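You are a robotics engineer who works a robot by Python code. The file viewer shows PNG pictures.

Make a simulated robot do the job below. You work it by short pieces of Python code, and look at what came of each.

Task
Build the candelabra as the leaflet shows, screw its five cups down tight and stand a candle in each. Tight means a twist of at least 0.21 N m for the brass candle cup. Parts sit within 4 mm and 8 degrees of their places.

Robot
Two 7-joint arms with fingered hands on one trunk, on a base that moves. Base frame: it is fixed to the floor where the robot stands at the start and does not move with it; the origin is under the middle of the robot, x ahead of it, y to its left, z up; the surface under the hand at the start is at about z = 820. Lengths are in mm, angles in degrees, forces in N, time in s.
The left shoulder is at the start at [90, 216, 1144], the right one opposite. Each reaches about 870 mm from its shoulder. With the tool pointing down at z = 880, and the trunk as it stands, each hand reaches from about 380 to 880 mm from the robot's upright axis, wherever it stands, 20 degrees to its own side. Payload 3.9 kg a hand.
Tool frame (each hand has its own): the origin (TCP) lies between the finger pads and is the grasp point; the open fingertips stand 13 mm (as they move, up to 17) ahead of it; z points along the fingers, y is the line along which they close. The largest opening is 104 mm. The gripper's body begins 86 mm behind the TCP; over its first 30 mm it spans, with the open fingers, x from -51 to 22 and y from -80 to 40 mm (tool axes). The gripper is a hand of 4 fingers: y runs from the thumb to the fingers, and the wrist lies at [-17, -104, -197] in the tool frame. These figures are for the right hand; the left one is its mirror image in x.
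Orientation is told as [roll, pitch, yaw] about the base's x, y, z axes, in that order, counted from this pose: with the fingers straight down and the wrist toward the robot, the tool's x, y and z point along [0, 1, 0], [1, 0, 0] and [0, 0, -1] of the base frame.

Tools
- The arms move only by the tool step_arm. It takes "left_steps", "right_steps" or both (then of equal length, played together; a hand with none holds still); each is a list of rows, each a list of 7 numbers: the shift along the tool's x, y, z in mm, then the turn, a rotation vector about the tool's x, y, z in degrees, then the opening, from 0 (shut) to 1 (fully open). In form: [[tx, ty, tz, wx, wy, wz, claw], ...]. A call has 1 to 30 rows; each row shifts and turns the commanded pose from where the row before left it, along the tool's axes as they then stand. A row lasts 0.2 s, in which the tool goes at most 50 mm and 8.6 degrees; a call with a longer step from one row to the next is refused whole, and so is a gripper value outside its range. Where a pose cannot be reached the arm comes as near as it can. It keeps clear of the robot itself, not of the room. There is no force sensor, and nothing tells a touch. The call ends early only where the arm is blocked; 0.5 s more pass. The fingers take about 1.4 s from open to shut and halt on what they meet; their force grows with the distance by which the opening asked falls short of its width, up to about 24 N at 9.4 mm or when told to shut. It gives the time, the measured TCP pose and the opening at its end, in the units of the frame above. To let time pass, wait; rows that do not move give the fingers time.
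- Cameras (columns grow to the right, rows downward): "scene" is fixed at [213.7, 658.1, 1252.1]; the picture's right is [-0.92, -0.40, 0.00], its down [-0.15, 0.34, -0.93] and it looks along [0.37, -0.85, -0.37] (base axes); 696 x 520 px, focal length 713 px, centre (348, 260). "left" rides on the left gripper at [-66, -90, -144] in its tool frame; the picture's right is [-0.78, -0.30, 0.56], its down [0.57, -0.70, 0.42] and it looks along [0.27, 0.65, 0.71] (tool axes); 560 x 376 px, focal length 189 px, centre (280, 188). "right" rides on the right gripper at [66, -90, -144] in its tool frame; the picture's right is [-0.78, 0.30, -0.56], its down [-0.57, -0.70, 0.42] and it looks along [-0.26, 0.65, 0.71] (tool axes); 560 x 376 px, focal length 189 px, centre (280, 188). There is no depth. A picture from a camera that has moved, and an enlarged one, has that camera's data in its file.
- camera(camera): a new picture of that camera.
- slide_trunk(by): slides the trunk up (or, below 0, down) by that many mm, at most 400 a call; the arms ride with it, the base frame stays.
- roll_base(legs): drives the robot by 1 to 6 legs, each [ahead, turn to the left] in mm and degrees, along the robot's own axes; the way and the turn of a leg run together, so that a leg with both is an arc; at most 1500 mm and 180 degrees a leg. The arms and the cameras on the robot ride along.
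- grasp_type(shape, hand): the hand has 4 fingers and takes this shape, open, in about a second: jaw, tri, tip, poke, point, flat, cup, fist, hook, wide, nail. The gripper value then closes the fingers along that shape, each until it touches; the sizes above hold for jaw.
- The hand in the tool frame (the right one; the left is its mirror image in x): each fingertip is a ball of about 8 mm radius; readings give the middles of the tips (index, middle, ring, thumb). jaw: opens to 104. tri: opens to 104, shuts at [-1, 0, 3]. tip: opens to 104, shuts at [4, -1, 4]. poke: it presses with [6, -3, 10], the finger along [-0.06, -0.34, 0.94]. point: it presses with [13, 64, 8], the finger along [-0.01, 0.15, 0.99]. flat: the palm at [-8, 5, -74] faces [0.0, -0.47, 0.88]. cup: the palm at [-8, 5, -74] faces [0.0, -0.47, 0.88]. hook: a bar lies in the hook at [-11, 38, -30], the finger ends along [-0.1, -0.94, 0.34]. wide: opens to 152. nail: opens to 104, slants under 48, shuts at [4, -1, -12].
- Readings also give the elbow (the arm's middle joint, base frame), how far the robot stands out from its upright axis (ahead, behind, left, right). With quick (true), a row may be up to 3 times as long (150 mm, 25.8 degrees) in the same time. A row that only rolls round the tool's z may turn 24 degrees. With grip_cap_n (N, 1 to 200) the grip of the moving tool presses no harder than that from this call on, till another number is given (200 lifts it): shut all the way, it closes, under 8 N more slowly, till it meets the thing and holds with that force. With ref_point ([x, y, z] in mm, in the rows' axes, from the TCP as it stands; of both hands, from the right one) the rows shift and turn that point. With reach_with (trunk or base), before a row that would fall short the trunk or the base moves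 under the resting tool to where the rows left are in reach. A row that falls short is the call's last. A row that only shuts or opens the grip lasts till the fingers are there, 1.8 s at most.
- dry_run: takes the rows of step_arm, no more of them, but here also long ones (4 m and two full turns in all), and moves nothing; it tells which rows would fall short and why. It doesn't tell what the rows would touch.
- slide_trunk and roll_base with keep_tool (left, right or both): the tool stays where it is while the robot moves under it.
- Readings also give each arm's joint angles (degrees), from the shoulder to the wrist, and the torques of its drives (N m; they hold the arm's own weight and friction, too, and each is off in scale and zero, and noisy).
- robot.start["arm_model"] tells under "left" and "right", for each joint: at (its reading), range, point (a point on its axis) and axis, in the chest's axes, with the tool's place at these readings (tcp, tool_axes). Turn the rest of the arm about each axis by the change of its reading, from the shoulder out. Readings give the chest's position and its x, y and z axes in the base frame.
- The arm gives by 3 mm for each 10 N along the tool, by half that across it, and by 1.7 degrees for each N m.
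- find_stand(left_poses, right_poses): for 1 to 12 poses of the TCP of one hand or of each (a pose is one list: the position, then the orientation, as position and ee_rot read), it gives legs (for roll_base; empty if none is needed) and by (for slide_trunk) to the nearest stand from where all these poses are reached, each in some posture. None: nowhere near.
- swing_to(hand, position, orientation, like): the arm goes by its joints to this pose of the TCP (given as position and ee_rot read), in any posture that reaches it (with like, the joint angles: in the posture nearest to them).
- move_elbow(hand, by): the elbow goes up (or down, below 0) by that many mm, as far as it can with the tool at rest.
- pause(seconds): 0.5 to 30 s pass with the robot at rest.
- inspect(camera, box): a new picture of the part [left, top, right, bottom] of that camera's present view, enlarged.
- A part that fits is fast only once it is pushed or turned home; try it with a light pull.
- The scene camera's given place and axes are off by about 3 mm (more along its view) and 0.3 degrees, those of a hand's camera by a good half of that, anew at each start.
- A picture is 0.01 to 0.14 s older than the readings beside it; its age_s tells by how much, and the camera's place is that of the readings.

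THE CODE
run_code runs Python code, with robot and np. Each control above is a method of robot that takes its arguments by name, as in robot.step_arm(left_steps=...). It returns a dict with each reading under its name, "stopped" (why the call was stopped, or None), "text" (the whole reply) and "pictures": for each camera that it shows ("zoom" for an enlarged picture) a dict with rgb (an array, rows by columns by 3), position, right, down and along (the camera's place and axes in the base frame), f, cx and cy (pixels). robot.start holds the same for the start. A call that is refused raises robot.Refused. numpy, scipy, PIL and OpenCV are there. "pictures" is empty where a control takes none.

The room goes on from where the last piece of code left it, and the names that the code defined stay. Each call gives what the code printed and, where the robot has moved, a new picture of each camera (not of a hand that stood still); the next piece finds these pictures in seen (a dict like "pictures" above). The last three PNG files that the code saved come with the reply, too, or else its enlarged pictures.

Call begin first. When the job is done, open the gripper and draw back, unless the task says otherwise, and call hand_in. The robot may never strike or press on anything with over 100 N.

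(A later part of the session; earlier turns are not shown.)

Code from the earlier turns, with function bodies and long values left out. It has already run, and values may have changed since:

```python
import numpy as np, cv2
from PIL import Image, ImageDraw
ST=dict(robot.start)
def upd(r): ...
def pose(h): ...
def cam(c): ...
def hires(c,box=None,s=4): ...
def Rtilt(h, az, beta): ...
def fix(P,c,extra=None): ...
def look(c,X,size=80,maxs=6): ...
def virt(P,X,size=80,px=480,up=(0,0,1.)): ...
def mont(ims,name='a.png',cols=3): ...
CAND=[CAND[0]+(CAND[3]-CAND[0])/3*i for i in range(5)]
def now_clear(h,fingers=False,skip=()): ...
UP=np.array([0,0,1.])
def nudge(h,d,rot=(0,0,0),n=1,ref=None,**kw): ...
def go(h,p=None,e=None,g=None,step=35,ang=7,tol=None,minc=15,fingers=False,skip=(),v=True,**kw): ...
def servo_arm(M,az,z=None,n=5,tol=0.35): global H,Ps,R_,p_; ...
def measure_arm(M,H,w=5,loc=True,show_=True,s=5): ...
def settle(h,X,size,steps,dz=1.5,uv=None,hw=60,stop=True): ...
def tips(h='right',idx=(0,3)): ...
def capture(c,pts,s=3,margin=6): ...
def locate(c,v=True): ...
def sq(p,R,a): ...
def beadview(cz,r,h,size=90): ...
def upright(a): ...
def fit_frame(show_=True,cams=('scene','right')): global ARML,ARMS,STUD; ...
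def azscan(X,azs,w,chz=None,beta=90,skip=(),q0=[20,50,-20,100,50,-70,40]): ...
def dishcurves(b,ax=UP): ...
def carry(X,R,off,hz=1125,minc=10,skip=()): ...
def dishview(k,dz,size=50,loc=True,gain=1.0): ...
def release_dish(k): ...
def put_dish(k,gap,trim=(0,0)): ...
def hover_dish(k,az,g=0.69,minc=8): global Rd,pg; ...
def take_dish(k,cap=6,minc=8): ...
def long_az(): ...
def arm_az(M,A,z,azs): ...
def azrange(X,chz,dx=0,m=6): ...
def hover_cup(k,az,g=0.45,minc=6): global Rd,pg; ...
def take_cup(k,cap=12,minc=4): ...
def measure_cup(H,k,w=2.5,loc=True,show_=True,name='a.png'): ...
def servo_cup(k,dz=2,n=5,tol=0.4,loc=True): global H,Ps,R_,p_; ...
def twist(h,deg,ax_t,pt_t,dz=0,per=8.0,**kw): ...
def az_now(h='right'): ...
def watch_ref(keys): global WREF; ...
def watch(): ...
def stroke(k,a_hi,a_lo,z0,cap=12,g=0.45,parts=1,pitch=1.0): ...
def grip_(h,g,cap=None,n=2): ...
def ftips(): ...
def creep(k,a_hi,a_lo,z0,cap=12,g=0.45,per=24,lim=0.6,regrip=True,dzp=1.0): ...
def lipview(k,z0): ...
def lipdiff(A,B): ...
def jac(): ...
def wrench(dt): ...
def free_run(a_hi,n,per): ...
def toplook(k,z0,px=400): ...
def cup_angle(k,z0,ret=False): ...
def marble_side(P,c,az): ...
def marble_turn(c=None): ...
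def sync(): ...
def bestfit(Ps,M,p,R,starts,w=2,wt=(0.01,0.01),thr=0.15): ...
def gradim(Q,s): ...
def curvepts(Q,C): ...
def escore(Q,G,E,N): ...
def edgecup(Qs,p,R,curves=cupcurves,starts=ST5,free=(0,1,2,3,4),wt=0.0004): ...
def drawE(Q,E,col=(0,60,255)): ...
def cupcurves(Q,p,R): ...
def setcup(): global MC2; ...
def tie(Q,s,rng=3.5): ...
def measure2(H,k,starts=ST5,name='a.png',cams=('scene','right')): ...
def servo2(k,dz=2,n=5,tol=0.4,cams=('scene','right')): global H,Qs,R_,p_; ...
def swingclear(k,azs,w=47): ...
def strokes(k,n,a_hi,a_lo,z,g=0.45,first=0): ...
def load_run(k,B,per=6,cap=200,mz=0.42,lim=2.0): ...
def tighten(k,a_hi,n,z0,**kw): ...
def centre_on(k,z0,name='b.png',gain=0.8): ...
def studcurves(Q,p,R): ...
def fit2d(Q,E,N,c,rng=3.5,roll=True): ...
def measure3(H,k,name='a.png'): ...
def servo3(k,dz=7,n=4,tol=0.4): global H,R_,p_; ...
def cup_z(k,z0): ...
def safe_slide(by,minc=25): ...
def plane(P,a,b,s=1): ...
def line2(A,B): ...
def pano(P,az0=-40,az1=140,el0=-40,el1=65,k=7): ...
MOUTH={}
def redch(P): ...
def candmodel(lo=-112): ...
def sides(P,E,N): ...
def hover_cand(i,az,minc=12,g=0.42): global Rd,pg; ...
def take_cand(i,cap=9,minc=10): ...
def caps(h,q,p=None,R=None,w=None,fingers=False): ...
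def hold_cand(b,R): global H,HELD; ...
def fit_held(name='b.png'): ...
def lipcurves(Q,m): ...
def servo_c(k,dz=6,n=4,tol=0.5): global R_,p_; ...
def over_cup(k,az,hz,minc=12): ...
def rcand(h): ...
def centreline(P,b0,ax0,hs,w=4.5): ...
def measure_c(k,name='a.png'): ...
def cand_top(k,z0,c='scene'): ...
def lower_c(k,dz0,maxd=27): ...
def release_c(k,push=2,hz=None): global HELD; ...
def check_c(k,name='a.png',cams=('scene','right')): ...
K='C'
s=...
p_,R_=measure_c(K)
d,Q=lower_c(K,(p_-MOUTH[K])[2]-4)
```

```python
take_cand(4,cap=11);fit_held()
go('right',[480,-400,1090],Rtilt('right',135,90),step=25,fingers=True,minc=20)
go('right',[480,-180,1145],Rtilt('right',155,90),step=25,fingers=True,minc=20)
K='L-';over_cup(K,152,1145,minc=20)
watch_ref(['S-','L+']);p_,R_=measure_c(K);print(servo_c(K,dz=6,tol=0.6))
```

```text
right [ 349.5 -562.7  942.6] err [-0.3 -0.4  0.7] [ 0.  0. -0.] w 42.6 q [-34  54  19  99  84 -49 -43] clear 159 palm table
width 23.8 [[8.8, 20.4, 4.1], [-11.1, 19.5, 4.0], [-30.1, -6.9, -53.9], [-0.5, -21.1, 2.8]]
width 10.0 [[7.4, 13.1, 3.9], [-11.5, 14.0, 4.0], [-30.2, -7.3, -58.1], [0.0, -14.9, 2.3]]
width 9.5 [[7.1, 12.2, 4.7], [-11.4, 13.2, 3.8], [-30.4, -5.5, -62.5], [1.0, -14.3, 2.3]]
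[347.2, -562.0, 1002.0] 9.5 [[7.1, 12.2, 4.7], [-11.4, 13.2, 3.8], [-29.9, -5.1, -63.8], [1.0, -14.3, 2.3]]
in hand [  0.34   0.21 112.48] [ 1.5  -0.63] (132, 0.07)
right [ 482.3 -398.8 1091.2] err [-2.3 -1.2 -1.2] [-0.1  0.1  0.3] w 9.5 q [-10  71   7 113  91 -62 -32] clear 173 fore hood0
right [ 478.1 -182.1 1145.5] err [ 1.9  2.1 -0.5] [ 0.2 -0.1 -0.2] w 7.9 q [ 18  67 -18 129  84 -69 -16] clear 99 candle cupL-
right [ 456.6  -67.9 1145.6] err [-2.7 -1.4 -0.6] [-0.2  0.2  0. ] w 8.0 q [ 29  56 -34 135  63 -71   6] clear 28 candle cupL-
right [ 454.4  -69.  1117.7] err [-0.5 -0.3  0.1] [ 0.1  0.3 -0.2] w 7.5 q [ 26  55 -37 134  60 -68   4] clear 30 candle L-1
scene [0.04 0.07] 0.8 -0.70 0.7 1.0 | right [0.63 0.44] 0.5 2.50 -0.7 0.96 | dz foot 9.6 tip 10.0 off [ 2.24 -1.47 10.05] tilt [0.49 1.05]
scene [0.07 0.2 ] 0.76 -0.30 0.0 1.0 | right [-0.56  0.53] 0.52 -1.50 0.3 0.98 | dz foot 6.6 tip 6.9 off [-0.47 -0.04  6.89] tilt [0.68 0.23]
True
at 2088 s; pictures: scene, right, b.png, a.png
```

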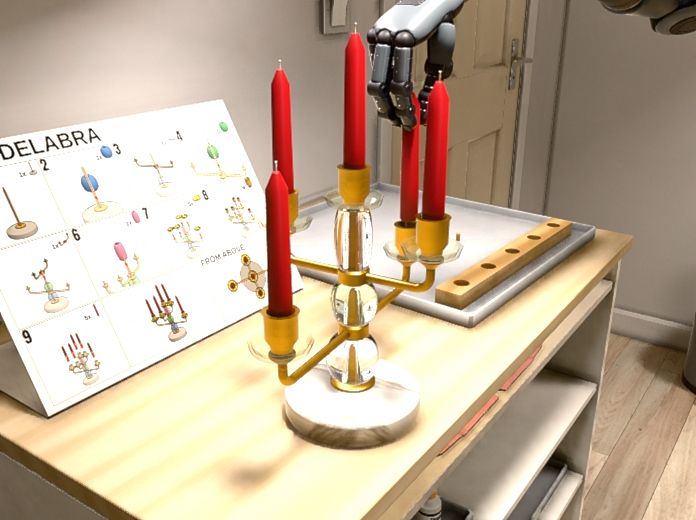

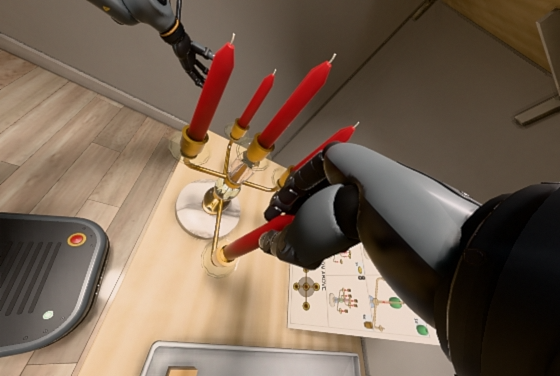

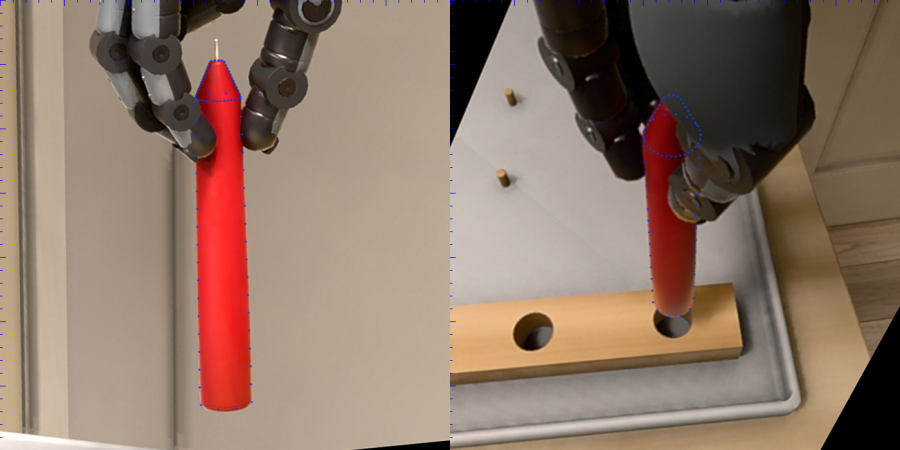

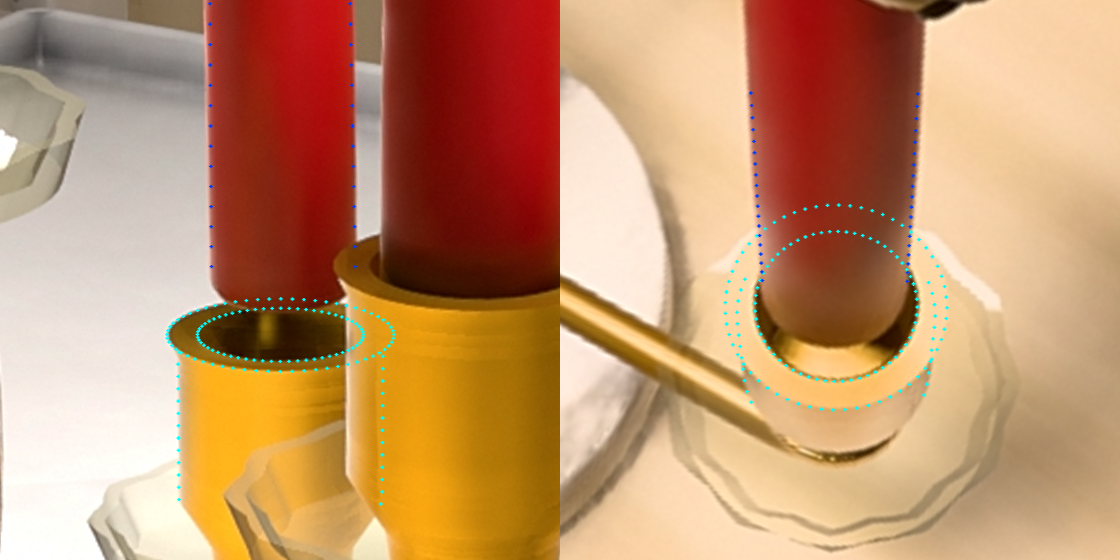

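```python
d,Q=lower_c(K,(p_-MOUTH[K])[2]);print(watch(),now_clear('right',True,('cupL-','dishL-','L-1','barL')))
if d<-19.5: release_c(K,push=1)
else: mont([Q['rgb']],'a.png')
print(watch())
```

```text
start top 7.52 side 0.25
cmd 3.9 foot 4.76 side 0.81 over 0.2 [ 0.7 -0.   0.4]
cmd 2.4 foot 3.11 side 0.69 over 0.1 [0.7 0.1 0.2]
cmd 0.9 foot 1.21 side 0.50 over -0.3 [ 0.1 -1.1  0.5]
cmd -0.6 foot -0.19 side 0.38 over -0.2 [ 0.4 -0.4  0.1]
cmd -2.1 foot -2.11 side 0.12 over -0.6 [-0.1 -1.6 -1.2]
cmd -3.6 foot -3.52 side -0.12 over -0.5 [ 0.4 -1.1  0.4]
cmd -6.6 foot -6.82 side 0.31 over -0.8 [-0.8 -1.2 -1.8]
cmd -9.6 foot -9.63 side 0.81 over -0.6 [ 0.7 -0.2  0.1]
cmd -12.6 foot -12.19 side 0.50 over -0.2 [ 2.  -0.3  0.4]
cmd -15.6 foot -15.53 side 0.50 over -0.5 [ 1.9  0.1 -0.4]
cmd -17.1 foot -16.73 side 0.44 over -0.2 [ 1.  -0.2 -0.2]
cmd -18.6 foot -18.70 side 0.12 over -0.7 [ 2.  -0.3  0.1]
cmd -20.1 foot -19.91 side 0.94 over -0.4 [ 4.4  3.2 -1.4]
cmd -21.6 foot -21.00 side 1.00 over -0.0 [ 2.1  0.5 -1.5]
cmd -23.1 foot -21.08 side 0.94 over 1.4 [ 2.3 -0.5  4.4]
cmd -24.6 foot -21.41 side -0.25 over 2.6 [4.1 1.3 4.9]
{'S-': (0.01, -0.01, 1.0), 'L+': (0.06, -0.17, 1.0)} (np.float64(77.23767928060433), 'palm', 'candleC')
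foot -21.73 side 0.06 [-1.2  1.9  1.5]
free: foot -20.84 side 0.02
scene 0.20 -0.1 1.0 | right 1.20 0.0 1.0 | foot -21.73 side -0.61 tilt [0.1  0.05]
{'S-': (0.04, -0.04, 0.99), 'L+': (0.09, -0.03, 1.0)}
at 2106 s; pictures: scene, right, a.png
```

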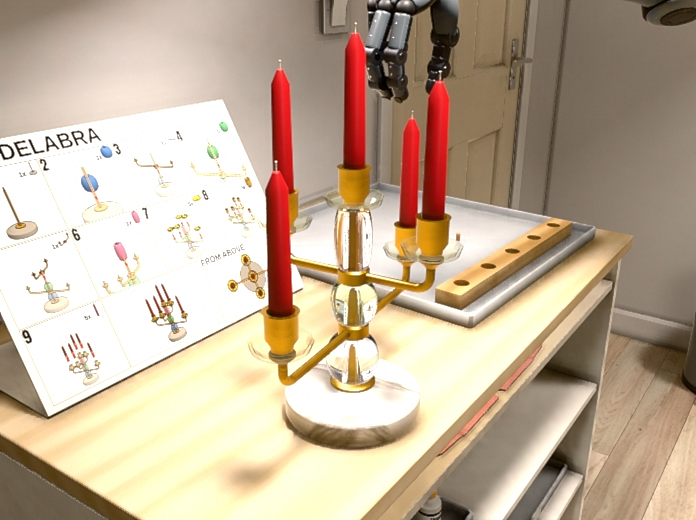

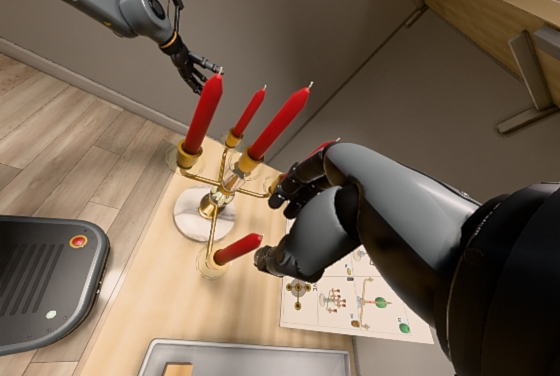

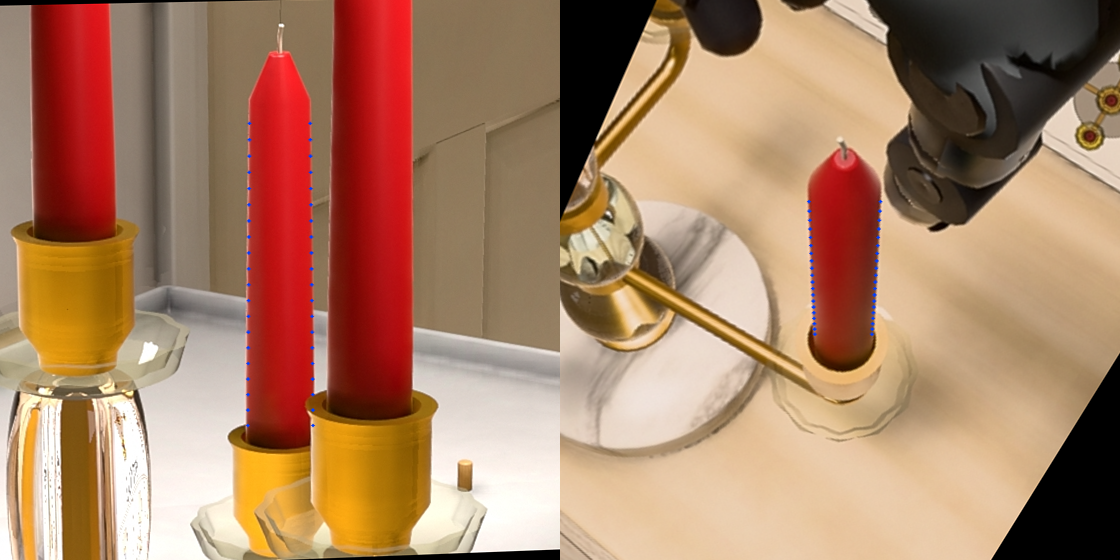

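```python
go('right',np.r_[pose('right')[0][:2],1165],fingers=True,minc=5)
go('right',[490,-200,1165],Rtilt('right',160,90),step=20,fingers=True,minc=20)
go('right',[490,-330,1130],Rtilt('right',160,90),step=25,fingers=True,minc=20)
grip_('right',1.0);upd(robot.pause(seconds=5));print(now_clear('right',True),ST['right_grip_width'],ST['left_position'],ST['left_grip_width'])
print('marble turn',marble_turn()[:3],watch())
for k in MOUTH:
    z,s,Q=cand_top(k,MOUTH[k][2]+119);P=look('scene',MOUTH[k]+[0,0,50],170);hf,t,q,r=centreline(P,MOUTH[k]-[0,0,21.5],UP,np.arange(45,115,3))
    P2=look('right',MOUTH[k]+[0,0,50],170);hf2,t2,q2,r2=centreline(P2,MOUTH[k]-[0,0,21.5],UP,np.arange(45,115,3))
    print(k,'depth %.1f tip side %.1f lean scene %.1f (%.2f) hand %.1f (%.2f)'%(z-MOUTH[k][2]-140,s,np.degrees(t),q,np.degrees(t2),q2))
A=robot.start['pictures']['scene']['rgb'];B=cam('scene')['rgb'];mont([A,B],'a.png')
X=np.array([466,60,1020.]);Q1=virt(fix(hires('scene',[230,10,480,460],3),'scene'),X,430,800)
Q2=virt(fix(hires('right',[120,0,340,300],4),'right'),X,430,800);mont([Q1['rgb'],Q2['rgb']],'b.png')
Image.fromarray(hires('scene',[0,95,310,420],3)['rgb']).save('c.png')
```

```text
right [ 451.5  -69.8 1163.3] err [1.  1.4 1.7] [0.  0.1 0.1] w 34.1 q [ 30  57 -32 137  66 -72   7] clear 34 middle candleL-
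right [ 490.7 -200.2 1164.2] err [-0.7  0.2  0.8] [-0.3 -0.3  0.5] w 34.1 q [ 21  67 -15 124  92 -73 -24] clear 100 index candleL-
right [ 488.9 -329.2 1130.3] err [ 1.1 -0.8 -0.3] [-0.1 -0.2  0. ] w 34.1 q [  7  71  -2 112 101 -76 -47] clear 119 fore hood0
(np.float64(119.5834968702371), 'fore', 'hood0') 93.3 [455.4, 517.4, 869.8] 103.7
marble turn (np.float64(-1.6), np.int64(0), np.float32(0.9921232)) {'S-': (-0.0, -0.03, 0.99), 'L+': (0.09, -0.03, 1.0)}
L+ depth 4.2 tip side 3.7 lean scene -0.1 (1.00) hand 3.3 (0.57)
L- depth -21.9 tip side 0.2 lean scene 0.0 (1.00) hand -0.1 (1.00)
S- depth -22.6 tip side -3.1 lean scene -0.2 (1.00) hand 0.1 (0.78)
S+ depth -20.7 tip side -0.1 lean scene -0.1 (1.00) hand -0.2 (0.99)
C depth -22.1 tip side -2.9 lean scene -0.2 (1.00) hand -0.5 (0.96)
at 2125 s; pictures: scene, right, a.png, b.png, c.png
```

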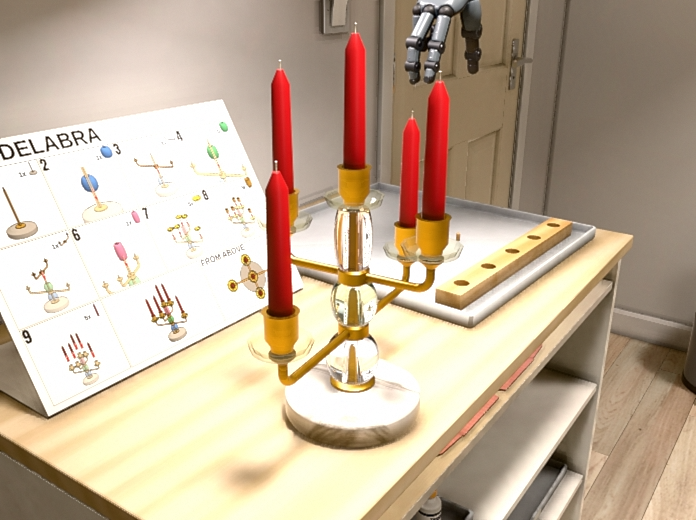

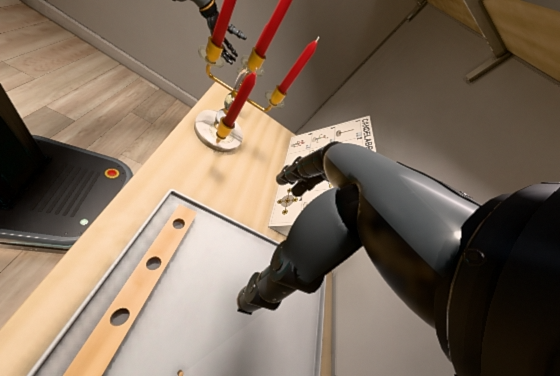

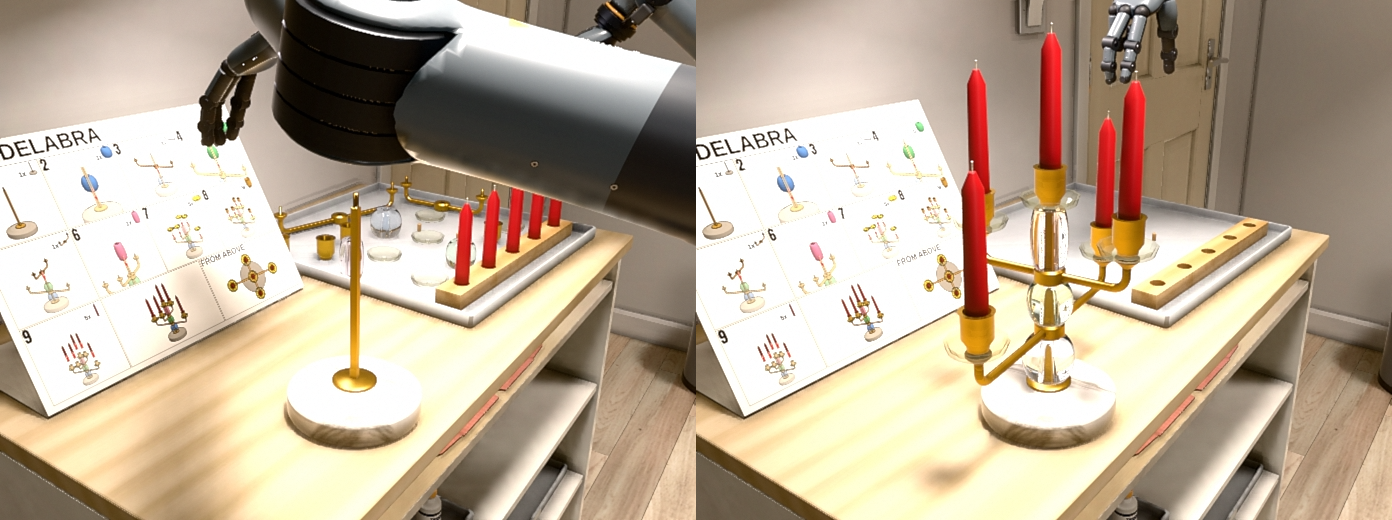

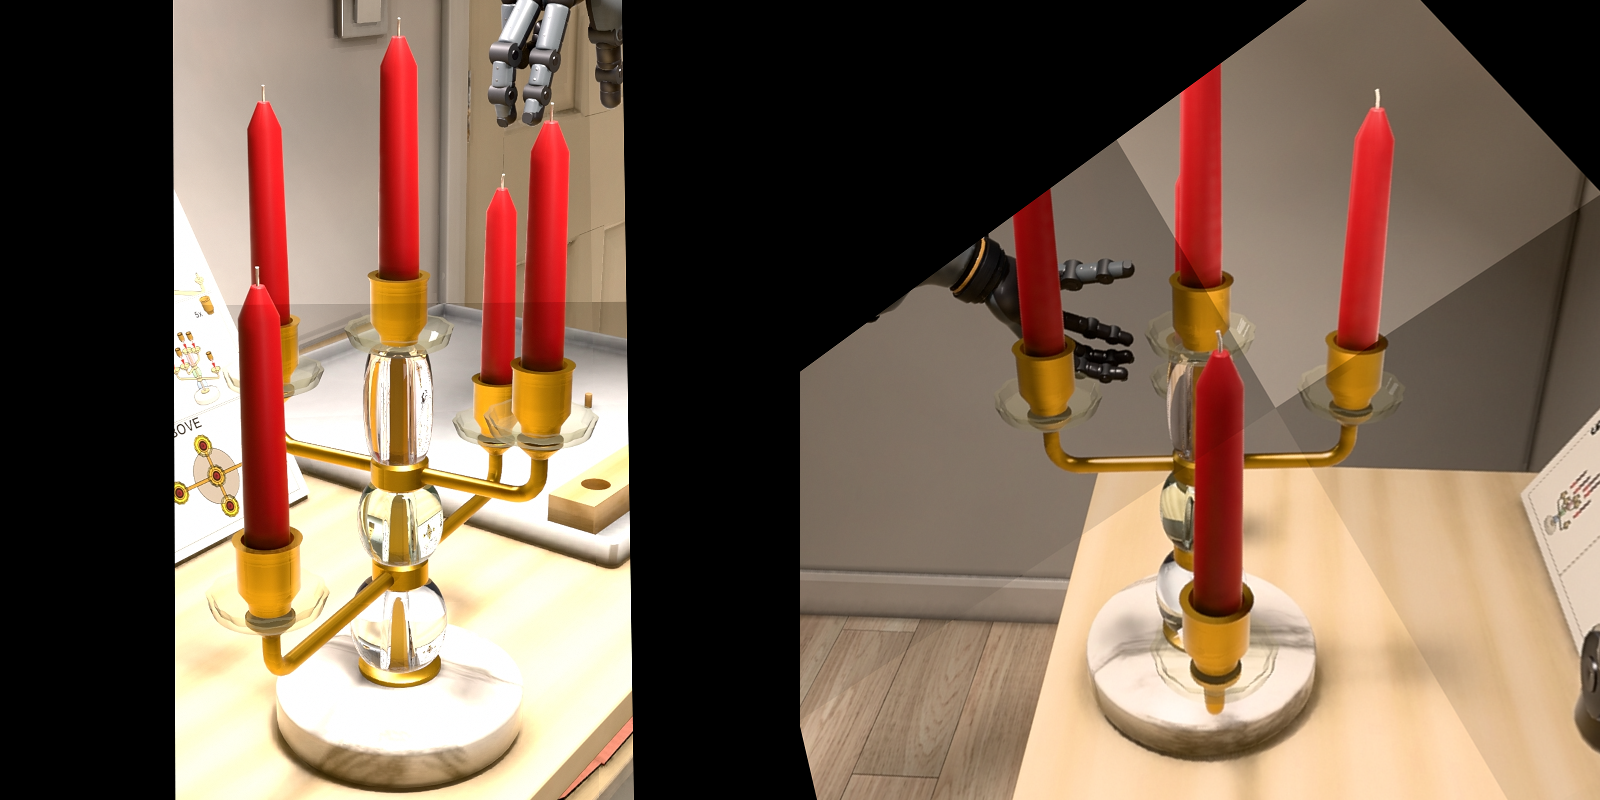

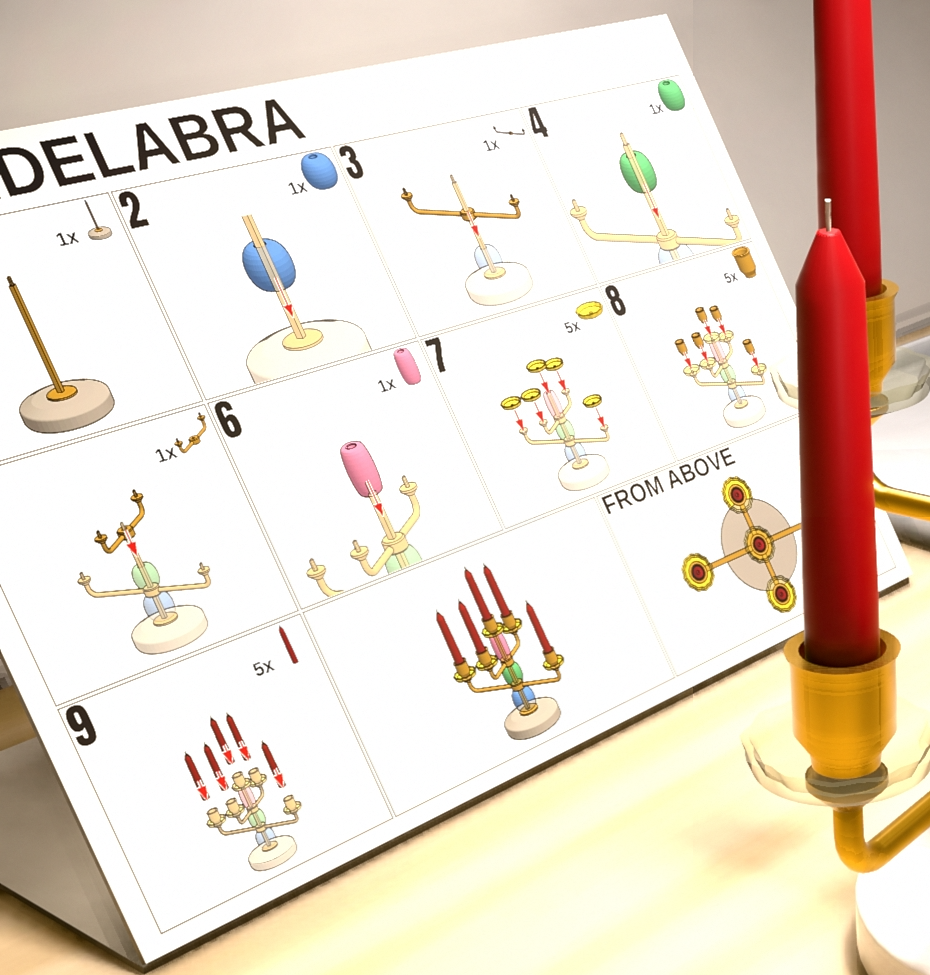

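Request:
hand_in()

```text
Handed in.
```

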